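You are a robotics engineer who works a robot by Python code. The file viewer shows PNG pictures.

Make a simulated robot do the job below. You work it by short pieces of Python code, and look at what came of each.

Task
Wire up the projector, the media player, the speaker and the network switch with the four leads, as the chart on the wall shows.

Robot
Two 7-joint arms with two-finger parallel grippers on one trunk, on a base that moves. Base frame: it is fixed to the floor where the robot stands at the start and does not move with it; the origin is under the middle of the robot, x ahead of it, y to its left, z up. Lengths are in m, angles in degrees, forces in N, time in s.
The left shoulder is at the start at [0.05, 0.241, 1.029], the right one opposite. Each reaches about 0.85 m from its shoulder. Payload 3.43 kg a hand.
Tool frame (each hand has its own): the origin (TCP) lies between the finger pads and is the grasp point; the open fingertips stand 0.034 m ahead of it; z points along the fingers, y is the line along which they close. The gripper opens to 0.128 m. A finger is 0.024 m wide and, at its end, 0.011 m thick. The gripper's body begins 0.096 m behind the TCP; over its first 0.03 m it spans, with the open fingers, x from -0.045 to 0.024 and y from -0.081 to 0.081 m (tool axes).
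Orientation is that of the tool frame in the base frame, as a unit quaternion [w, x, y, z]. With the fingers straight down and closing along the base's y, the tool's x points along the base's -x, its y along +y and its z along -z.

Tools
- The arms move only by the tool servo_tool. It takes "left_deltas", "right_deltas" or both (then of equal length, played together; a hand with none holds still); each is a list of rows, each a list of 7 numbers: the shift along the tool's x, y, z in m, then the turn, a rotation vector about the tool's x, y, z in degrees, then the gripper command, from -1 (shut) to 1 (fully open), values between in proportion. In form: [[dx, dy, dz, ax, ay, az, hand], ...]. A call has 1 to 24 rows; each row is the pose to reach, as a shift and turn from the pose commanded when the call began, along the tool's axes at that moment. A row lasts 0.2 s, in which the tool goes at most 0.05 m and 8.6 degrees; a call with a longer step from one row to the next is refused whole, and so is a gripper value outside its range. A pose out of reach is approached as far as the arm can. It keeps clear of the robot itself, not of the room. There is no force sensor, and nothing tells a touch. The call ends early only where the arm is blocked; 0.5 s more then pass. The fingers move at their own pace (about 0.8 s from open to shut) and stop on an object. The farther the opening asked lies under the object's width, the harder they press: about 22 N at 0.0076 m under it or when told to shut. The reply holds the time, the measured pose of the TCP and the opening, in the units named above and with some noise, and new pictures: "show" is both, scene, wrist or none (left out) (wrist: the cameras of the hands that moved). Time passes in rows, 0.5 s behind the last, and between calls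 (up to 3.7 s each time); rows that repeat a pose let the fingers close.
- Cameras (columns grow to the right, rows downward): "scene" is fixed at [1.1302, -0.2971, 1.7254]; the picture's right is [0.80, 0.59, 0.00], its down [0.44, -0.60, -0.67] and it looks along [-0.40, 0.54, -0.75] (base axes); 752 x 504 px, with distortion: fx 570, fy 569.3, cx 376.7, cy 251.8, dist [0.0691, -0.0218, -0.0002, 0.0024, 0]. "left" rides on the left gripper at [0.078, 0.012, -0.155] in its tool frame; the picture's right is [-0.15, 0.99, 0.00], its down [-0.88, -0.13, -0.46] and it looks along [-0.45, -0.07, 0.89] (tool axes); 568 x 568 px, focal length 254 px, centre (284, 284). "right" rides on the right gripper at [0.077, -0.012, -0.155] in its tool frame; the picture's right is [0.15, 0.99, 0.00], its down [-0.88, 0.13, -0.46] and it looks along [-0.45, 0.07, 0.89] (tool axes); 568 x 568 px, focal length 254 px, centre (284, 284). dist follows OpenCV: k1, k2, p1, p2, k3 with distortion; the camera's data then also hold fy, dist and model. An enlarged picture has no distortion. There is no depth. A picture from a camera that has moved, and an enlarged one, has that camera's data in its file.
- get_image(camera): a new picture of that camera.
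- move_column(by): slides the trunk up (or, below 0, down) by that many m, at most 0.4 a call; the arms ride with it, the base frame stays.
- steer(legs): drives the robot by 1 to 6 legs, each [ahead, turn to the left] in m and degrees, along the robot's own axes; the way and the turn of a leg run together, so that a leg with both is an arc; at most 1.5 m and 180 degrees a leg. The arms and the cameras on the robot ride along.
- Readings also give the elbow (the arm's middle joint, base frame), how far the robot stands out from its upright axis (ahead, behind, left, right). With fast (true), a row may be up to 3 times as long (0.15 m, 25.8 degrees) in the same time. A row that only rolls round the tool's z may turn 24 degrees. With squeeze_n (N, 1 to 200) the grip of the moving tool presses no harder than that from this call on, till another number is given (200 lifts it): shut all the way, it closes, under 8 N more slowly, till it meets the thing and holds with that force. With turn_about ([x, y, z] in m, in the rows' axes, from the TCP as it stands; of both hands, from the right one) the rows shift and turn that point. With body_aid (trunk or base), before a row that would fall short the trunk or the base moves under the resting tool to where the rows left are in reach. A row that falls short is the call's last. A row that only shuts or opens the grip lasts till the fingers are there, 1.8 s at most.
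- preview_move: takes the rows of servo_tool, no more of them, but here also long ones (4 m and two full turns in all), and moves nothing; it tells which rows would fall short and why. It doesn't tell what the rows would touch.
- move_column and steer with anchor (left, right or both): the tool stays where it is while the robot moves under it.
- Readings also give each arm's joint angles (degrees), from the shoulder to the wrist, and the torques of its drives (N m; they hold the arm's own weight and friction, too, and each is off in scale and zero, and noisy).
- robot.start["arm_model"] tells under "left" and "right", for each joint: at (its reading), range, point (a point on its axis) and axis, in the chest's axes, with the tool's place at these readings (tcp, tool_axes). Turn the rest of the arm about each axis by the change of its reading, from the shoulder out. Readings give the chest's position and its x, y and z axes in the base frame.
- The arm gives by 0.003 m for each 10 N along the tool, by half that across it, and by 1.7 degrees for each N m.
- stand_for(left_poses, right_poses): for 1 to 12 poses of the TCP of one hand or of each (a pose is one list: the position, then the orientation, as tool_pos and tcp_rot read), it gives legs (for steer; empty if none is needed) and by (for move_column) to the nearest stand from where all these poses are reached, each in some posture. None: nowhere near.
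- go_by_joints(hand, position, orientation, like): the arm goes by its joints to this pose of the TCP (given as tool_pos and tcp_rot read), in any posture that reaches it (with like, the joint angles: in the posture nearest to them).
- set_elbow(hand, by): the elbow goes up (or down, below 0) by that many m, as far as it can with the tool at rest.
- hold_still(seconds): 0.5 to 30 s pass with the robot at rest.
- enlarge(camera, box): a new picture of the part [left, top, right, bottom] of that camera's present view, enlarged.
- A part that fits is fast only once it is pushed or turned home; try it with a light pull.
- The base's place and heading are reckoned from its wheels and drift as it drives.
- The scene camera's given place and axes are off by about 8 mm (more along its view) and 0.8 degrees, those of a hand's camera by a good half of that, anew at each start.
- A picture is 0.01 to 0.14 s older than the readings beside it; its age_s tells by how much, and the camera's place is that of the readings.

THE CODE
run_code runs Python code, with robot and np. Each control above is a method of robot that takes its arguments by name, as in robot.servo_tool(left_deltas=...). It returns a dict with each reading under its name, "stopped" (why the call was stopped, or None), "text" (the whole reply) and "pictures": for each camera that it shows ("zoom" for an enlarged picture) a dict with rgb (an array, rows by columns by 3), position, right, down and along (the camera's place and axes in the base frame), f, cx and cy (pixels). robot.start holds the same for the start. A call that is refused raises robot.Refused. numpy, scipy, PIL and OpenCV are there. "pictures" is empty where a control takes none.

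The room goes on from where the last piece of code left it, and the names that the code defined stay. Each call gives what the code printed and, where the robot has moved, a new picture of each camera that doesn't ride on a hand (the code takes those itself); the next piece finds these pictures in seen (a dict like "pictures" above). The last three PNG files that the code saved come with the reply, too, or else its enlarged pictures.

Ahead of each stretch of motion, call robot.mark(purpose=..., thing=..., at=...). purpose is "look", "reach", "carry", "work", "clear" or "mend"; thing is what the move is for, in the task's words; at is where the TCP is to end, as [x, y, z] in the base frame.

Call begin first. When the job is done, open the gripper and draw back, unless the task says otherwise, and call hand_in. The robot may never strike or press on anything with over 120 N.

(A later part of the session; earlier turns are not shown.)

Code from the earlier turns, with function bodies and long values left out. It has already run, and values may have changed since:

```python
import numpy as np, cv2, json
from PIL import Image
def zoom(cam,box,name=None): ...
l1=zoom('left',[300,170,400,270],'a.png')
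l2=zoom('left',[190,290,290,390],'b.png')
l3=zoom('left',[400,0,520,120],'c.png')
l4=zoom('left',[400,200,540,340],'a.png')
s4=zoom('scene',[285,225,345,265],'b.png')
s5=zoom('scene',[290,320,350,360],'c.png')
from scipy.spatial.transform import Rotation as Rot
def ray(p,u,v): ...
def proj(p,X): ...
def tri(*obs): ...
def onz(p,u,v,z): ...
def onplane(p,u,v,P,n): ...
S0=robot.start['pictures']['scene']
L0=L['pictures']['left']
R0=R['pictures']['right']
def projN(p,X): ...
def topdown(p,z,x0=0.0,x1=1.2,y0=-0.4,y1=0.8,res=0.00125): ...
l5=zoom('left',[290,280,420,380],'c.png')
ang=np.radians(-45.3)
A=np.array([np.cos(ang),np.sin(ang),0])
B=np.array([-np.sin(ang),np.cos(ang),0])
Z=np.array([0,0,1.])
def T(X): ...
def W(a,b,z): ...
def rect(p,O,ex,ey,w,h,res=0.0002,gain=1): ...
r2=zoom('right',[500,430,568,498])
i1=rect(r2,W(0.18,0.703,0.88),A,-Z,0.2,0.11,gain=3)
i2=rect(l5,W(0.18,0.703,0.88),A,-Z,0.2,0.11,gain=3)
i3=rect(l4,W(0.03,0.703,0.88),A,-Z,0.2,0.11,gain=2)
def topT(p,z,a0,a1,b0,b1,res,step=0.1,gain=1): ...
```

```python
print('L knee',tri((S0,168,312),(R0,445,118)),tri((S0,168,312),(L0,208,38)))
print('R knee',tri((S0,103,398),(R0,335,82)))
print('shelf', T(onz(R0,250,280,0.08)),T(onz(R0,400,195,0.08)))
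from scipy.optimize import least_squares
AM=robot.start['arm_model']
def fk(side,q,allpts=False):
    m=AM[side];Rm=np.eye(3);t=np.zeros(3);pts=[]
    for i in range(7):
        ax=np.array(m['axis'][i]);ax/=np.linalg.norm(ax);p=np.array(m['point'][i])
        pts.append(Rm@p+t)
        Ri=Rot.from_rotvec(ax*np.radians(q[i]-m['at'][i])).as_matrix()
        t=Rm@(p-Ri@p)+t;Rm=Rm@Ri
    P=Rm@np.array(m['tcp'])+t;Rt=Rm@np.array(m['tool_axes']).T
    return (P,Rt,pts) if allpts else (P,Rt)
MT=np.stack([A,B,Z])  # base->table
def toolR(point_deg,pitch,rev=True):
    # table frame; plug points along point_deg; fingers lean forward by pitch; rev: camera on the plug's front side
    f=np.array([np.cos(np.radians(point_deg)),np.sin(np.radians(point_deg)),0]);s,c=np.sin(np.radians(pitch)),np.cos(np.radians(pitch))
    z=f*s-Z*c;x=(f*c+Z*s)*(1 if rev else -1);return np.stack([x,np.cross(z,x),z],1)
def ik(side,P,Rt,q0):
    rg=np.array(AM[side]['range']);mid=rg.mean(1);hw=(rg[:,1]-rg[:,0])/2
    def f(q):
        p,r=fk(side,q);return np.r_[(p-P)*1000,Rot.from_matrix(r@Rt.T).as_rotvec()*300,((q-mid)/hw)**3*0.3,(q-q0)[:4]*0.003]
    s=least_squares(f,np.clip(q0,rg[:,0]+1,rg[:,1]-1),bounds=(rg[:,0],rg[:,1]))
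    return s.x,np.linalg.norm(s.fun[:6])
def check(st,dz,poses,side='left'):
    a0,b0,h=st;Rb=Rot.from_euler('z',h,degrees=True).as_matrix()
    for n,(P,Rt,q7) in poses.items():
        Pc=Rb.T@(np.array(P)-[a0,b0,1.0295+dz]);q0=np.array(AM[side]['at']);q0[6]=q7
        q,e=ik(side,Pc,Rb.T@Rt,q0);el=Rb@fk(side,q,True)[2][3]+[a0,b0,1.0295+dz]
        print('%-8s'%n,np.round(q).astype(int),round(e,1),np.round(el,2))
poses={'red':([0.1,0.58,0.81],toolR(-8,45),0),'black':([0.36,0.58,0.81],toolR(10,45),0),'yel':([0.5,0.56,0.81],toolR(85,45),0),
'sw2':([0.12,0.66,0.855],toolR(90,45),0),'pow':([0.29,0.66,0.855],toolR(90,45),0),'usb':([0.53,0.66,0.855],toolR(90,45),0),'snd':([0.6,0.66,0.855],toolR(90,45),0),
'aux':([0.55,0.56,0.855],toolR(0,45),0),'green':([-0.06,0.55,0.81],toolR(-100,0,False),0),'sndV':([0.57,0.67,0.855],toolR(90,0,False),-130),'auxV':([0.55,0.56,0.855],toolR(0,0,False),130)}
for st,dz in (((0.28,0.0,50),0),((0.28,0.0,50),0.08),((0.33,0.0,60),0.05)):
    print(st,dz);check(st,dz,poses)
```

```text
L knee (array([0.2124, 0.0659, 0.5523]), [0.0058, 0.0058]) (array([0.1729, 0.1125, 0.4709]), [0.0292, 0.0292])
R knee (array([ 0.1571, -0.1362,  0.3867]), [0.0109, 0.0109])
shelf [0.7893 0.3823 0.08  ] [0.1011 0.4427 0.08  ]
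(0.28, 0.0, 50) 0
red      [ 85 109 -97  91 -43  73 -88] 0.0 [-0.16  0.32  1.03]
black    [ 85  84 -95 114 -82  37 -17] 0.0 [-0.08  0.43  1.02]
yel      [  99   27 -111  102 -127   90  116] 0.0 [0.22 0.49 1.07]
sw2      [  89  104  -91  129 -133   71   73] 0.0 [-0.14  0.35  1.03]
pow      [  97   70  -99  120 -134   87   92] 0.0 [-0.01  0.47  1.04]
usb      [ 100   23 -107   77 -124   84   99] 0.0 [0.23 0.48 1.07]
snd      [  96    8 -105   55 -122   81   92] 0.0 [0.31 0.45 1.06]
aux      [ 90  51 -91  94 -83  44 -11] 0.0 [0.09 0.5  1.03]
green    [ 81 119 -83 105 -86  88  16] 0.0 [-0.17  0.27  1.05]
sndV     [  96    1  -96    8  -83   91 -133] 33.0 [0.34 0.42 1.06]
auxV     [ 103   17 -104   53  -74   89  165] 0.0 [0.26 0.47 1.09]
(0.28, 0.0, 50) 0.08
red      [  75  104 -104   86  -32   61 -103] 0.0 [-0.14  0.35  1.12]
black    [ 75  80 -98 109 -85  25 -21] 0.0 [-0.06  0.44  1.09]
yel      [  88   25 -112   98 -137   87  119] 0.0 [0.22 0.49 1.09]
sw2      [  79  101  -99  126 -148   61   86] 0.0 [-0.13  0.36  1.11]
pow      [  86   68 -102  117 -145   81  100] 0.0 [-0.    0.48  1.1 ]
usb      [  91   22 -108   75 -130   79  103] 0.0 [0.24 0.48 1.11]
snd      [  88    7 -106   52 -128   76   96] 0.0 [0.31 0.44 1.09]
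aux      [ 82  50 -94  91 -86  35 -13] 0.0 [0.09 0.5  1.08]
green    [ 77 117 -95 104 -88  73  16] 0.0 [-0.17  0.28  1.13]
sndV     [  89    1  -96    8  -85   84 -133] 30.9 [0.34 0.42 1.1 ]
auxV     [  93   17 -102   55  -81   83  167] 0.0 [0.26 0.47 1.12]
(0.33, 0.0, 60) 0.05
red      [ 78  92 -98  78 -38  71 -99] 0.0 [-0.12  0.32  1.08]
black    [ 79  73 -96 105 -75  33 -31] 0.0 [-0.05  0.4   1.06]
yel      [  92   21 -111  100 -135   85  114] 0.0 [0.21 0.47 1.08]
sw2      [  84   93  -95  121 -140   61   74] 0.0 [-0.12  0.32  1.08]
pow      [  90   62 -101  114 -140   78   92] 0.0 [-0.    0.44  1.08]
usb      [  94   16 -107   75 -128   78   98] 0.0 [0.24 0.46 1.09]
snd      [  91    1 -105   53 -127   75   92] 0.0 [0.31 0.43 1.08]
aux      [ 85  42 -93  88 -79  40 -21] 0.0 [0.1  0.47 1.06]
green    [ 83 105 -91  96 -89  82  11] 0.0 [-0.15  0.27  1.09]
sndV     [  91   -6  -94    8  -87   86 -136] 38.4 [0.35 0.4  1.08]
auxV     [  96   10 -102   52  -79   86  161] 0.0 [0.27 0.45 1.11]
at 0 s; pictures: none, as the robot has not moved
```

```python
from scipy.spatial.transform import Slerp
from scipy.ndimage import gaussian_filter1d
last={'r':robot.start}
def qR(q): return Rot.from_quat([q[1],q[2],q[3],q[0]]).as_matrix()
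def pose(side='left',r=None):
    r=r or last['r']; return MT@np.array(r[side+'_tool_pos']),MT@qR(r[side+'_tcp_rot'])
grip={'left':1.0,'right':1.0}
def gw(w): return float(np.clip(w/0.064-1,-1,1))
def plan(P0,R0,g0,wps,v=0.035,w=7.0,blend=0.6,ease=1.5):
    # wps: (P,R,g) in the table frame; returns absolute poses, one per row
    Ps=[np.array(P0)];Rs=[R0];gs=[g0]
    for P,Rm,g in wps:
        Ps.append(np.array(P if P is not None else Ps[-1],float));Rs.append(Rm if Rm is not None else Rs[-1]);gs.append(g if g is not None else gs[-1])
    s=[0]
    for i in range(1,len(Ps)):
        s.append(s[-1]+max(np.linalg.norm(Ps[i]-Ps[i-1])/v,np.degrees(Rot.from_matrix(Rs[i]@Rs[i-1].T).magnitude())/w,1e-3))
    s=np.array(s);N=400;ss=np.linspace(0,s[-1],N)
    P=np.stack([np.interp(ss,s,np.array(Ps)[:,k]) for k in range(3)],1);G=np.interp(ss,s,gs)
    Q=Slerp(s,Rot.from_matrix(np.array(Rs)))(ss).as_quat()
    for i in range(1,N):
        if Q[i]@Q[i-1]<0:Q[i]*=-1
    if len(wps)>1 and blend>0:
        sg=min(blend/s[-1]*N,N/8)
        def sm(X):
            Y=np.vstack([2*X[0]-X[:0:-1],X,2*X[-1]-X[-2::-1]]);return gaussian_filter1d(Y,sg,axis=0)[N-1:2*N-1]
        P=sm(P);Q=sm(Q)
    n=max(1,int(np.ceil(s[-1]+ease)));t=(np.arange(n)+0.5)
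    vel=np.minimum(1,np.minimum(t,n-t)/max(ease,1e-6));u=np.cumsum(vel)/vel.sum()*(N-1)
    ix=np.arange(N);I=lambda X:np.stack([np.interp(u,ix,X[:,k]) for k in range(X.shape[1])],1)
    return list(zip(I(P),Rot.from_quat(I(Q)).as_matrix(),np.interp(u,ix,G)))
def rows_of(P0,R0,seq): return [[*map(float,R0.T@(P-P0)),*map(float,Rot.from_matrix(R0.T@Rm).as_rotvec(degrees=True)),float(np.clip(g,-1,1))] for P,Rm,g in seq]
def report(r,side='left'):
    P,Rm=pose(side,r);print('t',r['time_s'],'stopped',r['stopped'],'P',P,'z',Rm[:,2],'y',Rm[:,1],'w',r[side+'_grip_width'],'q',r[side+'_joint angles'],'elbow',T(r[side+'_elbow']))
def play(P0,R0,seq,side='left',**kw):
    while seq:
        k=len(seq) if len(seq)<=24 else int(np.ceil(len(seq)/np.ceil(len(seq)/24)))
        part,seq=seq[:k],seq[k:]
        r=robot.servo_tool(**{side+'_deltas':rows_of(P0,R0,part)},**kw);last['r']=r;grip[side]=part[-1][2]
        P0,R0=part[-1][:2]
        if r['stopped']: print(r['text']);break
    report(r,side);return r
def go(wps,side='left',v=0.035,w=7.0,blend=0.6,ease=1.5,hold=0,pre=False,start=None,**kw):
    P0,R0=start if start is not None else pose(side)
    seq=plan(P0,R0,grip[side],wps,v,w,blend,ease);seq+=[seq[-1]]*hold
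    if pre:
        print(len(seq),'rows');k=max(1,int(np.ceil(len(seq)/24)));sub=seq[::-1][::k][::-1]
        print(robot.preview_move(**{side+'_deltas':rows_of(P0,R0,sub)})['text']);return
    return play(P0,R0,seq,side,**kw)
def mark(purpose,thing,P): robot.mark(purpose=purpose,thing=thing,at=[float(x) for x in MT.T@np.array(P)])
print(pose())
wp=[([-0.15,0.50,1.03],toolR(-18,50),None)]
go(wp,pre=True,w=8)
```

```text
(array([0.1802, 0.5205, 0.9728]), array([[-0.7034, -0.7108,  0.    ],
       [-0.7108,  0.7034,  0.    ],
       [ 0.    ,  0.    , -1.    ]]))
17 rows
every row is in reach
at 0 s; pictures: scene
```

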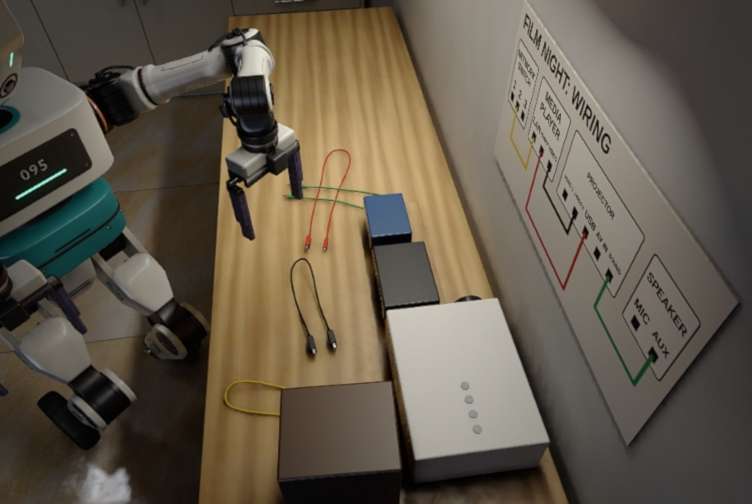

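```python
views={}
def snap(name,side='left',save=None,scale=2):
    p=robot.get_image(camera=side)['pictures'][side];views[name]={'full':p,'r':last['r'],'side':side,'z':{}}
    if save: Image.fromarray(p['rgb']).resize((568*scale,568*scale),Image.LANCZOS).save(save)
    return p
views['v0']={'full':L0,'r':robot.start,'side':'left','z':{'red':l1,'blk':l2,'grn':l3,'sw':l4,'lan':l5}}
mark('reach','red lead',wp[0][0])
r=go(wp,w=8)
p=snap('v1',save='a.png')
```

```text
t 3.8 stopped None P [-0.1515  0.499   1.0297] z [ 0.7312 -0.239  -0.6389] y [-0.3082 -0.9513  0.0032] w 0.1281 q [119.0, 113.0, -76.1, 99.3, -42.7, 109.5, -51.3] elbow [-0.4085  0.3449  0.9824]
at 4 s; pictures: scene, a.png
```

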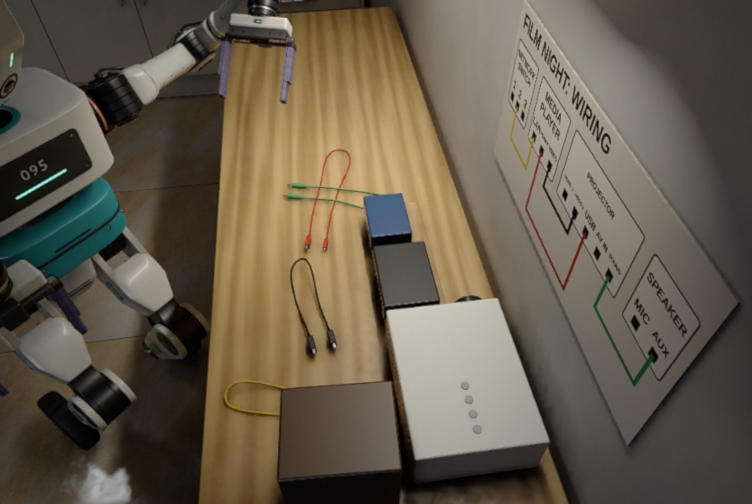

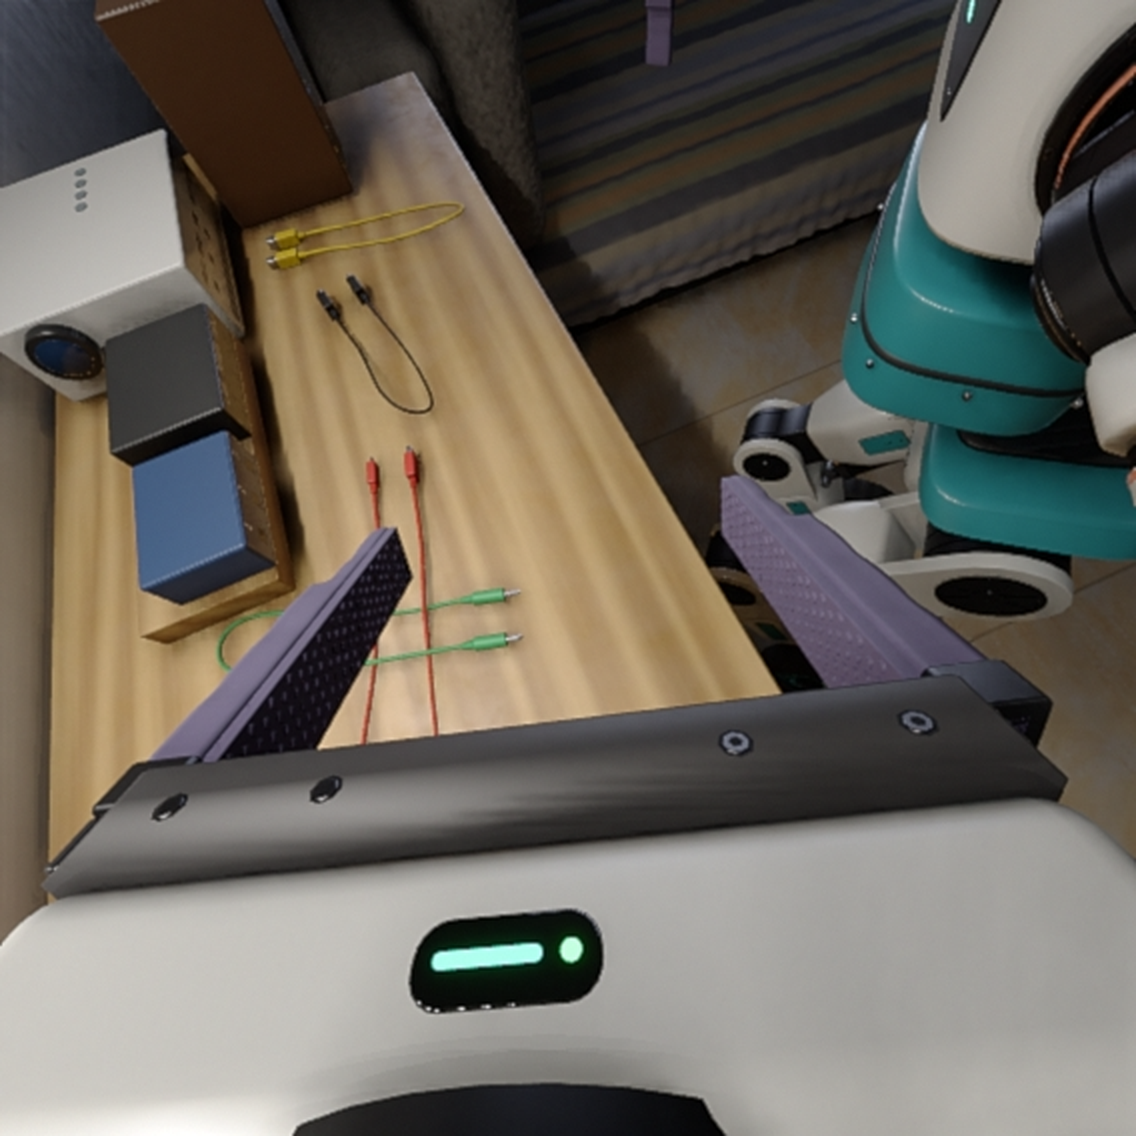

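```python
V=views['v1']['z']
V['spk']=zoom('left',[40,0,190,150],'a.png')
V['yel']=zoom('left',[115,95,195,175],'b.png')
V['proj']=zoom('left',[60,70,160,170],'c.png')
V['red']=zoom('left',[150,200,245,295])
V['grn']=zoom('left',[185,260,280,355])
V['sw']=zoom('left',[60,210,160,310])
V['pl']=zoom('left',[45,145,145,245])
```

```text
at 4 s; pictures: a.png, b.png, c.png
```

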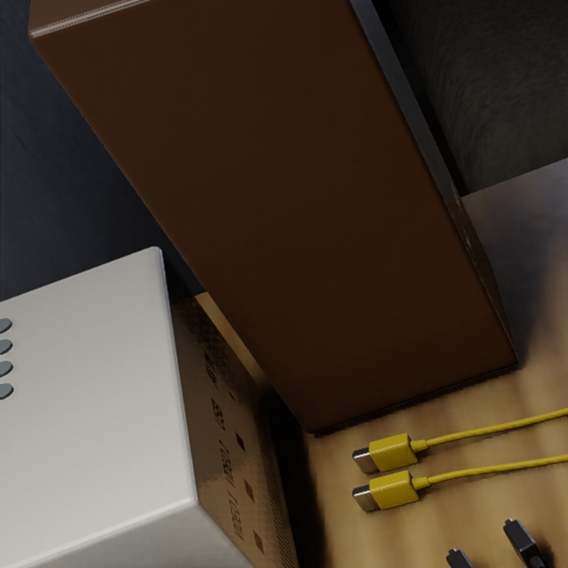

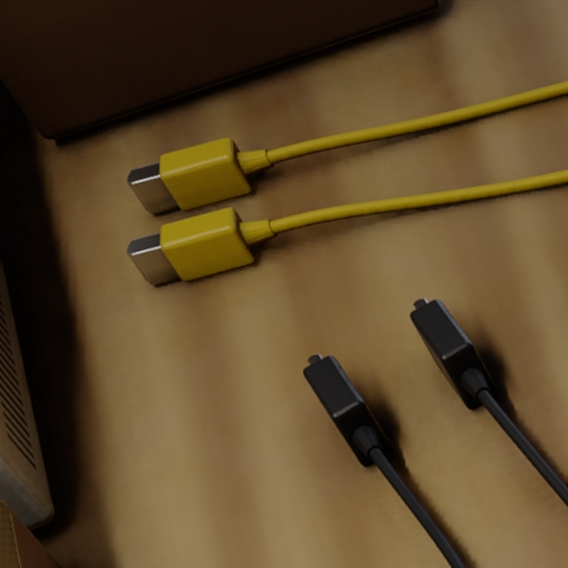

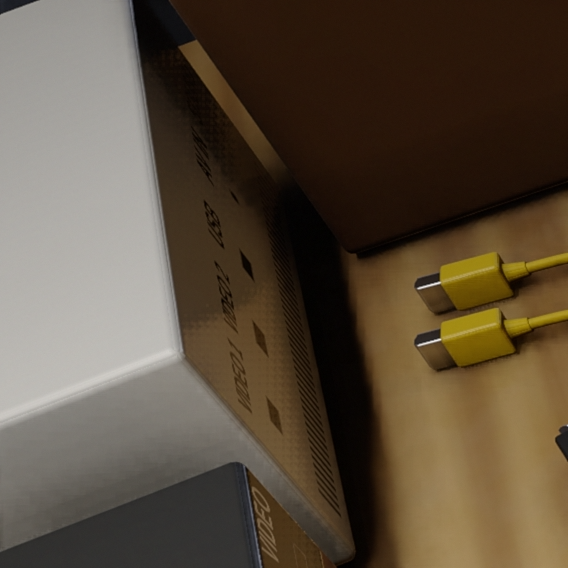

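```python
s6=zoom('scene',[360,360,450,420],'b.png')
s7=zoom('scene',[370,400,460,490],'c.png')
X,e=tri((V['spk'],33,33),(S0,392,382));print('spk top back-left',T(X),e)
X,e=tri((V['spk'],193,501),(S0,386,310));print('proj top front-left',T(X),e)
X,e=tri((V['spk'],160,248),(S0,415,461));print('proj top front-right',T(X),e)
for uv in [(312,433),(517,366)]: print('spk bottom',T(onz(V['spk'],*uv,0.777)))
for uv in [(128,178),(268,157),(128,250),(272,228)]: print('yel',T(onz(V['yel'],*uv,0.787)))
i1=rect(V['proj'],W(0.39,0.70,0.91),A,-Z,0.33,0.14,res=0.0003,gain=3)
i2=rect(V['spk'],W(0.39,0.70,0.91),A,-Z,0.33,0.14,res=0.0003,gain=3)
Image.fromarray(np.vstack([i1,i2])).save('a.png')
```

```text
spk top back-left [0.6071 0.6794 0.991 ] [0.0052, 0.0052]
proj top front-left [0.397  0.7072 0.875 ] [0.0075, 0.0075]
proj top front-right [0.6777 0.7056 0.8746] [0.0061, 0.0061]
spk bottom [0.6196 0.6867 0.777 ]
spk bottom [0.606  0.5306 0.777 ]
yel [0.5575 0.6592 0.787 ]
yel [0.5383 0.6079 0.787 ]
yel [0.5163 0.6659 0.787 ]
yel [0.4976 0.6144 0.787 ]
at 4 s; pictures: b.png, c.png, a.png
```

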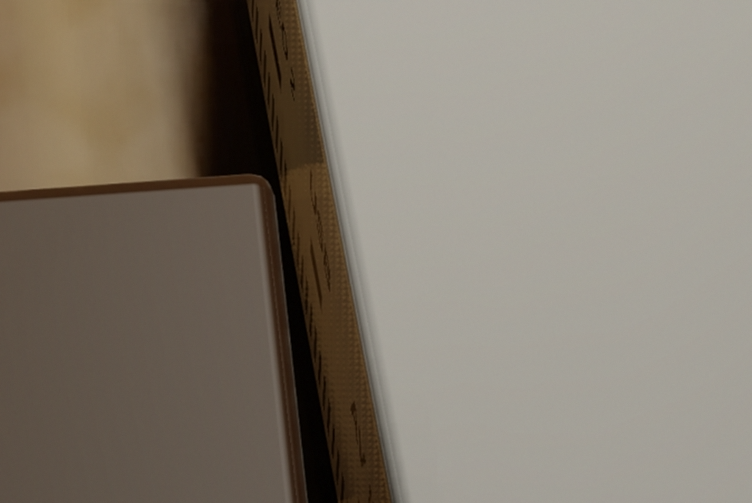

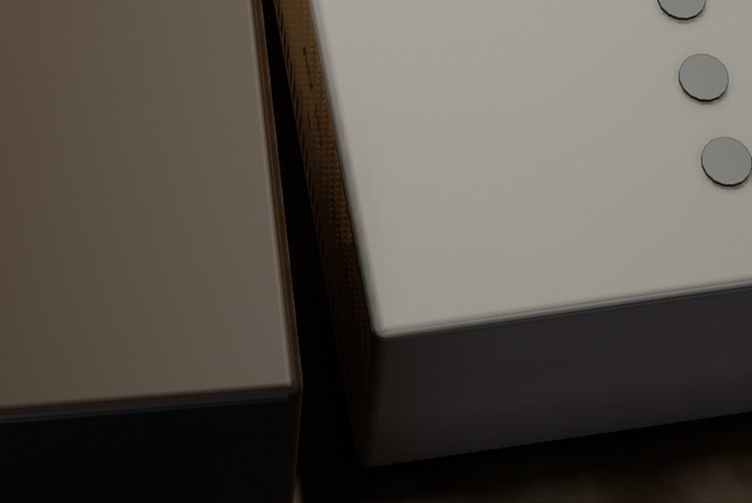

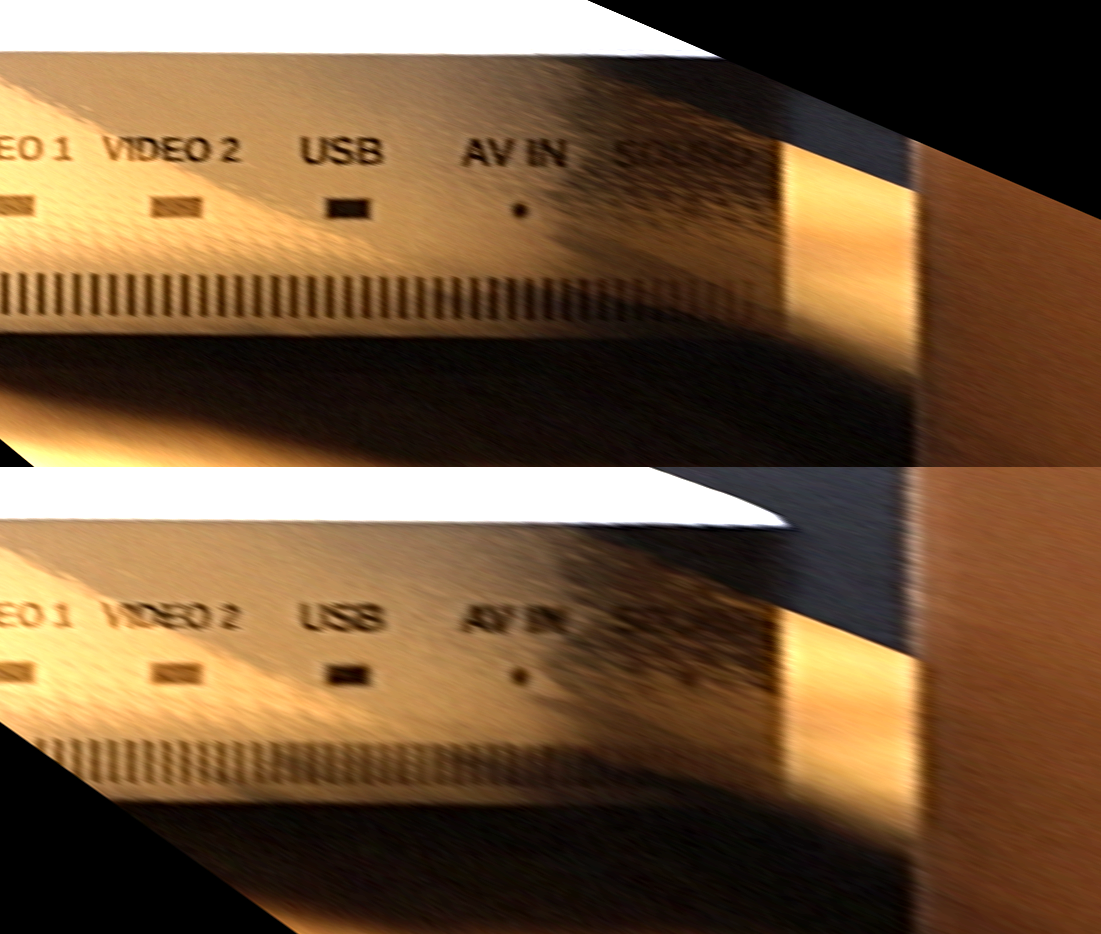

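```python
s8=zoom('scene',[255,370,425,490],'b.png')
for uv in [(280,388),(393,381),(277,481),(402,470)]: print('spk top',T(onz(S0,*uv,0.991)))
p=views['v1']['full']
for uv in [(206,36),(162,52),(300,182),(390,345)]: print('table',T(onz(p,*uv,0.777)))
Image.fromarray(topT(p,0.777,-0.2,1.0,0.25,0.95,0.001,0.1,1.3)).save('a.png')
V['spk2']=zoom('left',[120,10,220,110],'c.png')
```

```text
spk top [0.5947 0.5156 0.991 ]
spk top [0.607  0.6759 0.991 ]
spk top [0.7234 0.5083 0.991 ]
spk top [0.7328 0.6666 0.991 ]
table [0.8613 0.3688 0.777 ]
table [0.8632 0.5186 0.777 ]
table [0.1558 0.3603 0.777 ]
table [-0.2095  0.3758  0.777 ]
at 4 s; pictures: b.png, a.png, c.png
```

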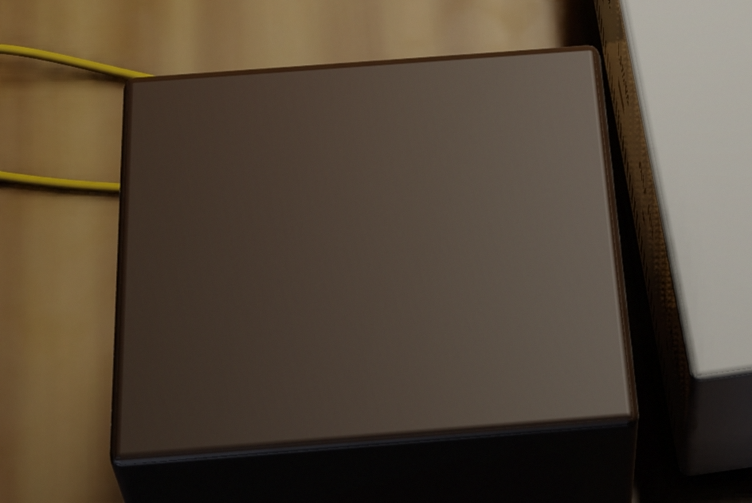

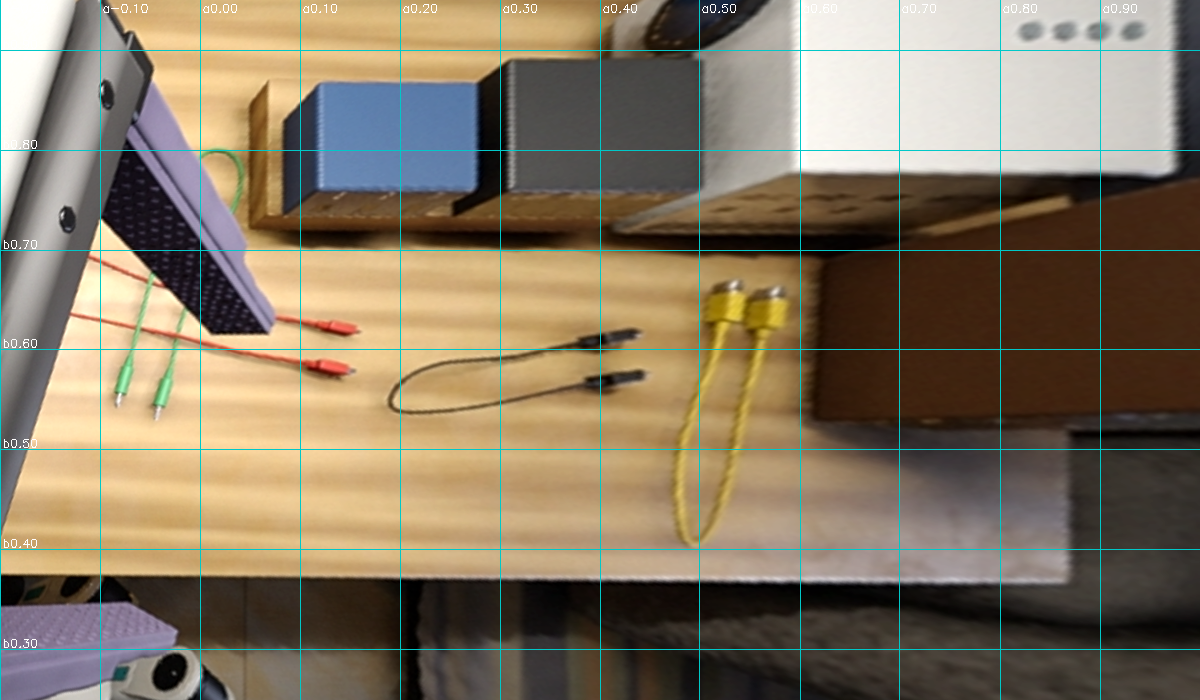

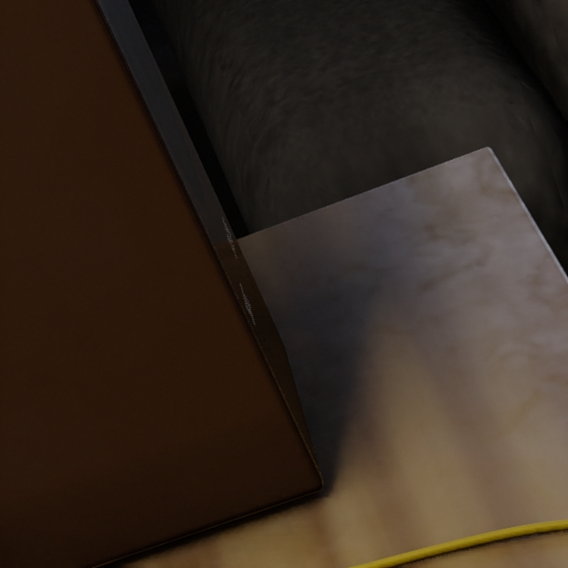

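```python
def sim(legs,st=(0,0,45.3)):
    a,b,h=st;out=[]
    for d,t in legs:
        for i in range(20):
            hm=np.radians(h+t/40);a+=d/20*np.cos(hm);b+=d/20*np.sin(hm);h+=t/20;out.append((a,b,h))
    return np.array(out)
legs=[[0.0,-52],[0.19,4],[0.15,58]]
o=sim(legs);print(o[-1])
P,Rm=pose()
pts=[P+Rm@np.array(v) for v in ([0,0.08,0.034],[0,-0.08,0.034],[-0.045,0.081,-0.096],[-0.045,-0.081,-0.096])]+[T([0.27,0.22,0.4]),T([0.27,-0.22,0.4]),T(last['r']['right_tool_pos'])]
for a,b,h in o[::6].tolist()+[o[-1].tolist()]:
    Rz=Rot.from_euler('z',h-45.3,degrees=True).as_matrix()
    print(np.round([a,b,h],2),[np.round((Rz@p+[a,b,0])[:2],2).tolist() for p in pts])
print([round(p[2],3) for p in pts])
```

```text
[ 0.3181  0.0481 55.3   ]
[ 0.   0.  42.7] [[-0.13, 0.42], [-0.08, 0.57], [-0.25, 0.47], [-0.2, 0.62], [0.05, 0.34], [0.35, 0.02], [0.43, 0.11]]
[ 0.   0.  27.1] [[-0.01, 0.44], [0.08, 0.57], [-0.12, 0.52], [-0.02, 0.65], [0.14, 0.32], [0.34, -0.07], [0.44, -0.01]]
[ 0.   0.  11.5] [[0.1, 0.43], [0.23, 0.53], [0.02, 0.53], [0.15, 0.63], [0.22, 0.27], [0.31, -0.16], [0.42, -0.12]]
[ 0.   0.  -4.1] [[0.22, 0.38], [0.36, 0.45], [0.17, 0.5], [0.32, 0.57], [0.29, 0.2], [0.25, -0.24], [0.37, -0.23]]
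[ 0.05 -0.01 -5.7 ] [[0.27, 0.37], [0.42, 0.43], [0.23, 0.49], [0.38, 0.55], [0.34, 0.19], [0.29, -0.25], [0.41, -0.25]]
[ 0.1  -0.01 -4.5 ] [[0.32, 0.37], [0.47, 0.43], [0.27, 0.49], [0.42, 0.55], [0.39, 0.19], [0.36, -0.25], [0.48, -0.25]]
[ 0.16 -0.01 -3.3 ] [[0.37, 0.37], [0.52, 0.44], [0.32, 0.49], [0.47, 0.56], [0.44, 0.19], [0.42, -0.25], [0.54, -0.24]]
[ 0.21 -0.01  6.  ] [[0.36, 0.4], [0.49, 0.49], [0.29, 0.51], [0.42, 0.6], [0.46, 0.23], [0.5, -0.21], [0.62, -0.18]]
[ 0.26 -0.   23.4 ] [[0.27, 0.44], [0.37, 0.56], [0.17, 0.52], [0.27, 0.64], [0.42, 0.31], [0.59, -0.1], [0.69, -0.04]]
[ 0.29  0.02 40.8 ] [[0.17, 0.45], [0.24, 0.59], [0.06, 0.49], [0.12, 0.64], [0.35, 0.36], [0.64, 0.03], [0.72, 0.12]]
[ 0.32  0.05 55.3 ] [[0.1, 0.43], [0.12, 0.59], [-0.03, 0.45], [-0.01, 0.61], [0.29, 0.4], [0.65, 0.14], [0.71, 0.25]]
[np.float64(1.008), np.float64(1.008), np.float64(1.057), np.float64(1.056), np.float64(0.4), np.float64(0.4), np.float64(0.936)]
at 4 s; pictures: none, as the robot has not moved
```

```python
legs=[[0.0,-55],[0.19,4],[0.15,61]]
print(sim(legs)[-1])
mark('reach','speaker',[0.11,0.5,1.03])
r=robot.steer(legs=legs);last['r']=r
print(r['text']);report(r)
p=snap('v2',save='a.png')
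```

```text
[ 0.3181  0.0345 55.3   ]
time_s: 10.6
left_tool_pos: [0.3922, 0.3056, 1.0301]
left_tcp_rot: [0.182, 0.817, -0.39, 0.383]
left_grip_width: 0.1281
left_joint angles: [118.7, 113.1, -75.9, 99.6, -42.7, 109.3, -51.3]
left_joint torques: [0.32, -3.92, 6.3, -0.13, 0.82, -0.38, 0.16]
left_elbow: [0.0918, 0.3189, 0.9818]
right_tool_pos: [0.6707, -0.3134, 0.9351]
right_tcp_rot: [0.0, -0.106, 0.994, 0.0]
right_grip_width: 0.1279
right_joint angles: [90.7, 45.9, -62.7, 112.9, -77.9, 115.2, -110.1]
right_joint torques: [10.28, 0.33, 5.26, -0.76, 0.06, 0.04, -0.03]
right_elbow: [0.6125, -0.5795, 1.0405]
trunk travel left (down, up): [-0.199, 0.202]
robot x, y, heading: [0.2432, -0.1938, 12.1]
stands out: [0.434, 0.28, 0.67, 0.521]
chest position: [0.2462, -0.1952, 1.0281]
chest axes: [[0.9776, 0.2104, 0.0001], [-0.2104, 0.9776, 0.0], [-0.0001, 0.0, 1.0]]
t 10.6 stopped None P [0.0587 0.4937 1.0301] z [ 0.7645 -0.0754 -0.6402] y [-0.0993 -0.9951 -0.0014] w 0.1281 q [118.7, 113.1, -75.9, 99.6, -42.7, 109.3, -51.3] elbow [-0.1621  0.2896  0.9818]
at 11 s; pictures: scene, a.png
```

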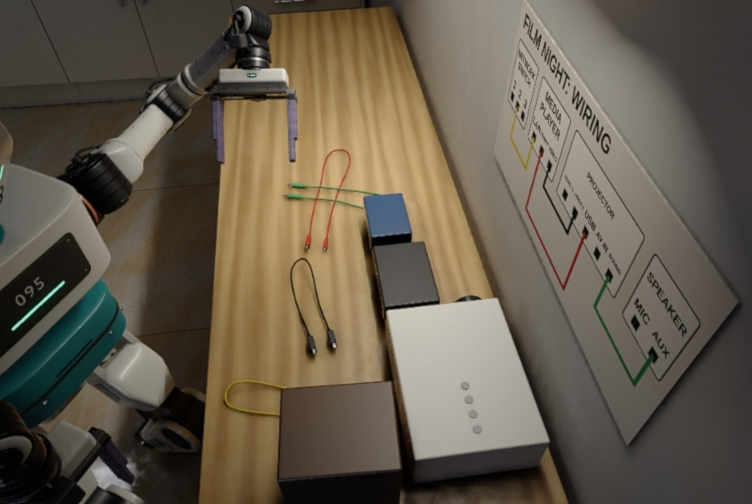

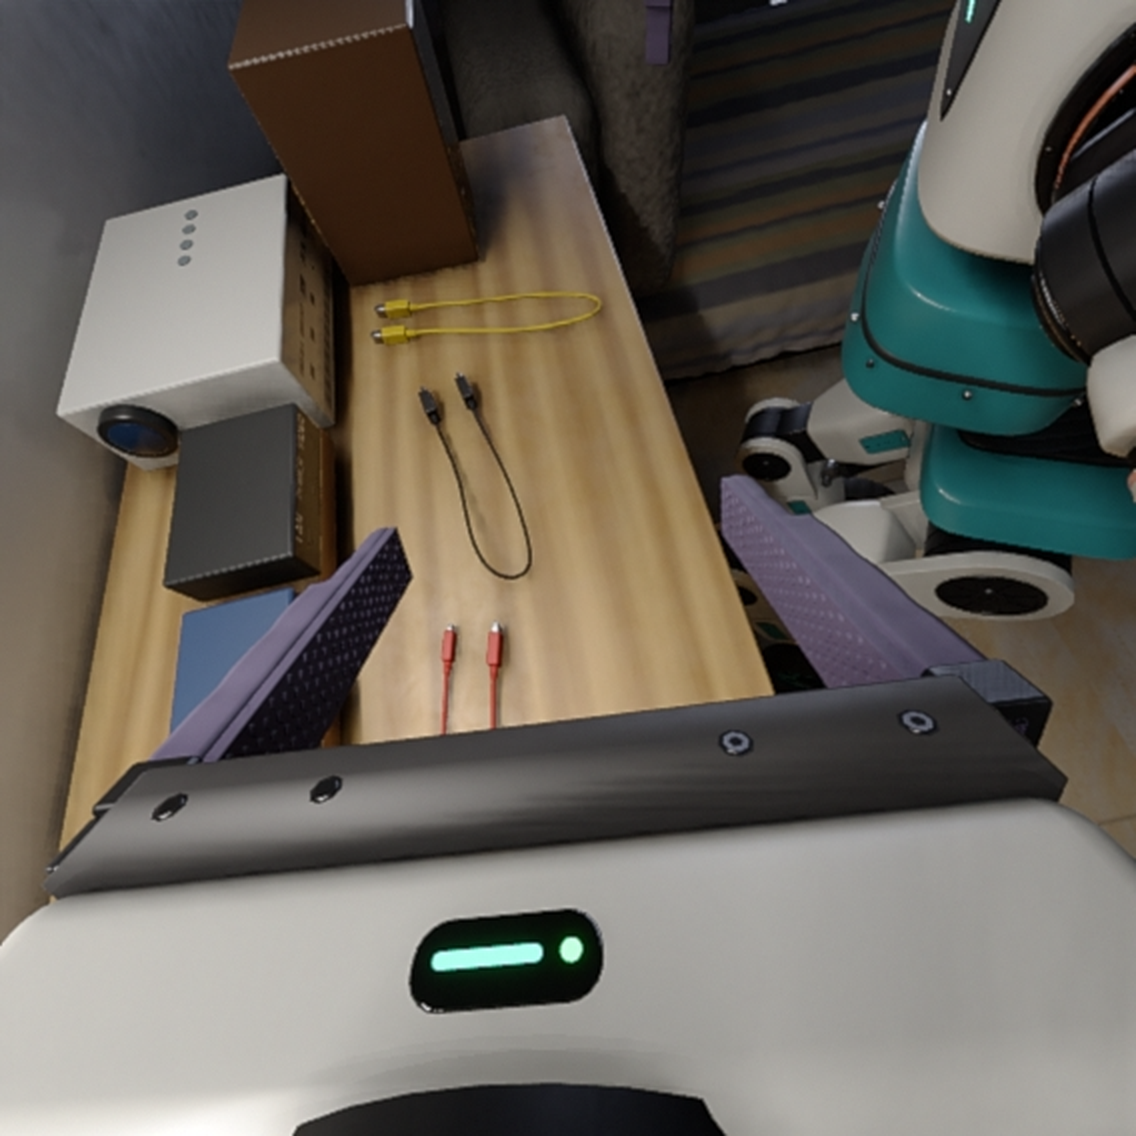

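```python
def camT(p):  # camera pose in table frame
    return MT@np.array(p['position']),MT@np.stack([p['right'],p['down'],p['along']],1)
for n in ('v0','v1','v2'):
    P,Rm=pose('left',views[n]['r']);c,Rc=camT(views[n]['full'])
    print(n,Rm.T@(c-P),(Rm.T@Rc).T.ravel())
V=views['v2']['z']
V['f1']=zoom('left',[150,240,245,335]);V['f2']=zoom('left',[330,215,425,310])
def show(ims,name,cols=2,marks=None):
    ims=[i['rgb'] if isinstance(i,dict) else i for i in ims]
    while len(ims)%cols: ims.append(np.zeros_like(ims[0]))
    Image.fromarray(np.vstack([np.hstack(ims[i:i+cols]) for i in range(0,len(ims),cols)])).save(name)
def drawpts(p,pts,col=(0,255,0),gain=1):
    im=np.clip(p['rgb']*float(gain),0,255).astype(np.uint8).copy()
    for u,v in pts: cv2.drawMarker(im,(int(round(u-0.5)),int(round(v-0.5))),col,cv2.MARKER_CROSS,9,1)
    return im
P,Rm=pose()
ft=[MT.T@(P+Rm@np.array([x,y,0.034])) for x in (-0.012,0.012) for y in (-0.064,0.064)]
show([drawpts(V[k],[proj(V[k],X) for X in ft],gain=1.5) for k in ('f1','f2')],'a.png')
V['red']=zoom('left',[190,280,285,375]);V['blk']=zoom('left',[175,140,270,235]);V['btn']=zoom('left',[65,80,160,175]);V['pf']=zoom('left',[115,125,210,220])
V['pl']=zoom('left',[105,195,200,290])
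show([V['red'],V['blk'],V['btn'],V['pf']],'b.png')
```

```text
v0 [ 0.0793  0.0113 -0.1564] [-0.1456  0.9893 -0.0007 -0.8811 -0.13   -0.4546 -0.4499 -0.0655  0.8906]
v1 [ 0.0769  0.0122 -0.1568] [-0.1465  0.9891  0.0024 -0.8805 -0.1293 -0.4561 -0.4509 -0.069   0.89  ]
v2 [ 0.0784  0.0109 -0.1565] [-0.1455  0.9893 -0.0022 -0.8807 -0.1305 -0.4552 -0.4506 -0.0642  0.8904]
at 11 s; pictures: a.png, b.png
```

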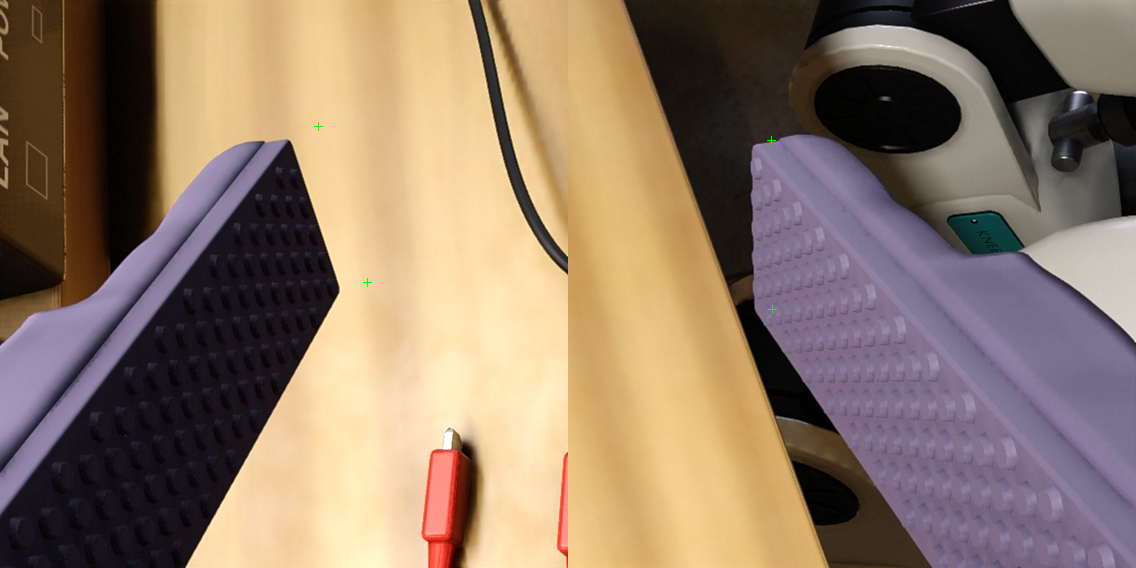

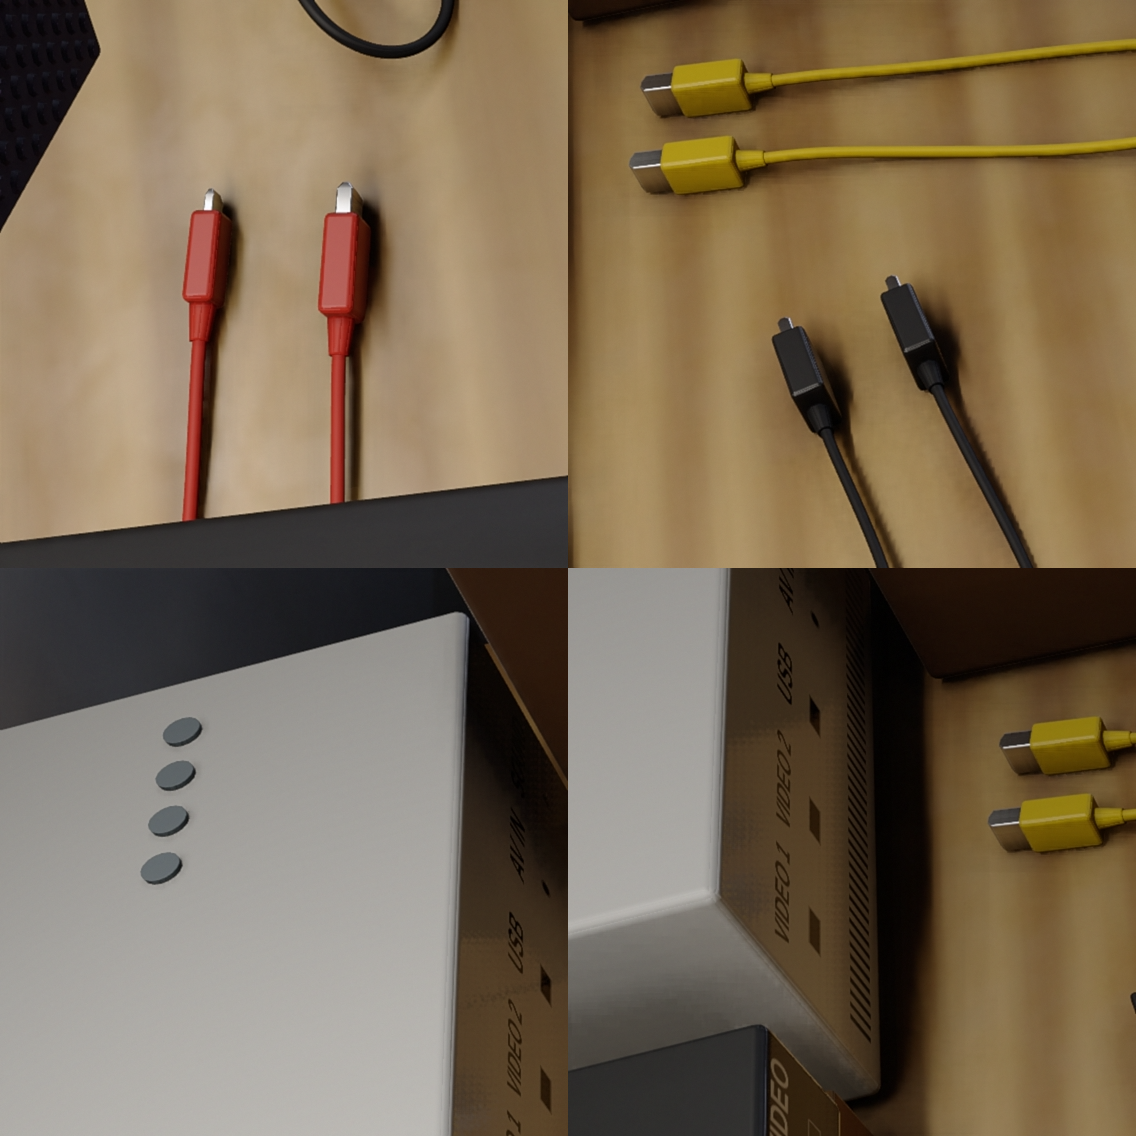

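```python
V1=views['v1']['z']
def g(p,gain): return np.clip(p['rgb']*float(gain),0,255).astype(np.uint8)
show([V1['red'],V1['grn'],g(V1['sw'],2),g(V1['pl'],2)],'a.png')
views['sc']={'side':'scene','full':S0,'z':{'s4':s4,'s5':s5}}
views['sc']['z']['btn']=zoom('scene',[410,370,535,454])
views['sc']['z']['grn']=zoom('scene',[260,150,385,234])
show([views['sc']['z']['btn'],views['sc']['z']['grn']],'b.png',cols=1)
show([g(V['pl'],2),g(V['f1'],2)],'c.png')
```

```text
at 11 s; pictures: a.png, b.png, c.png
```

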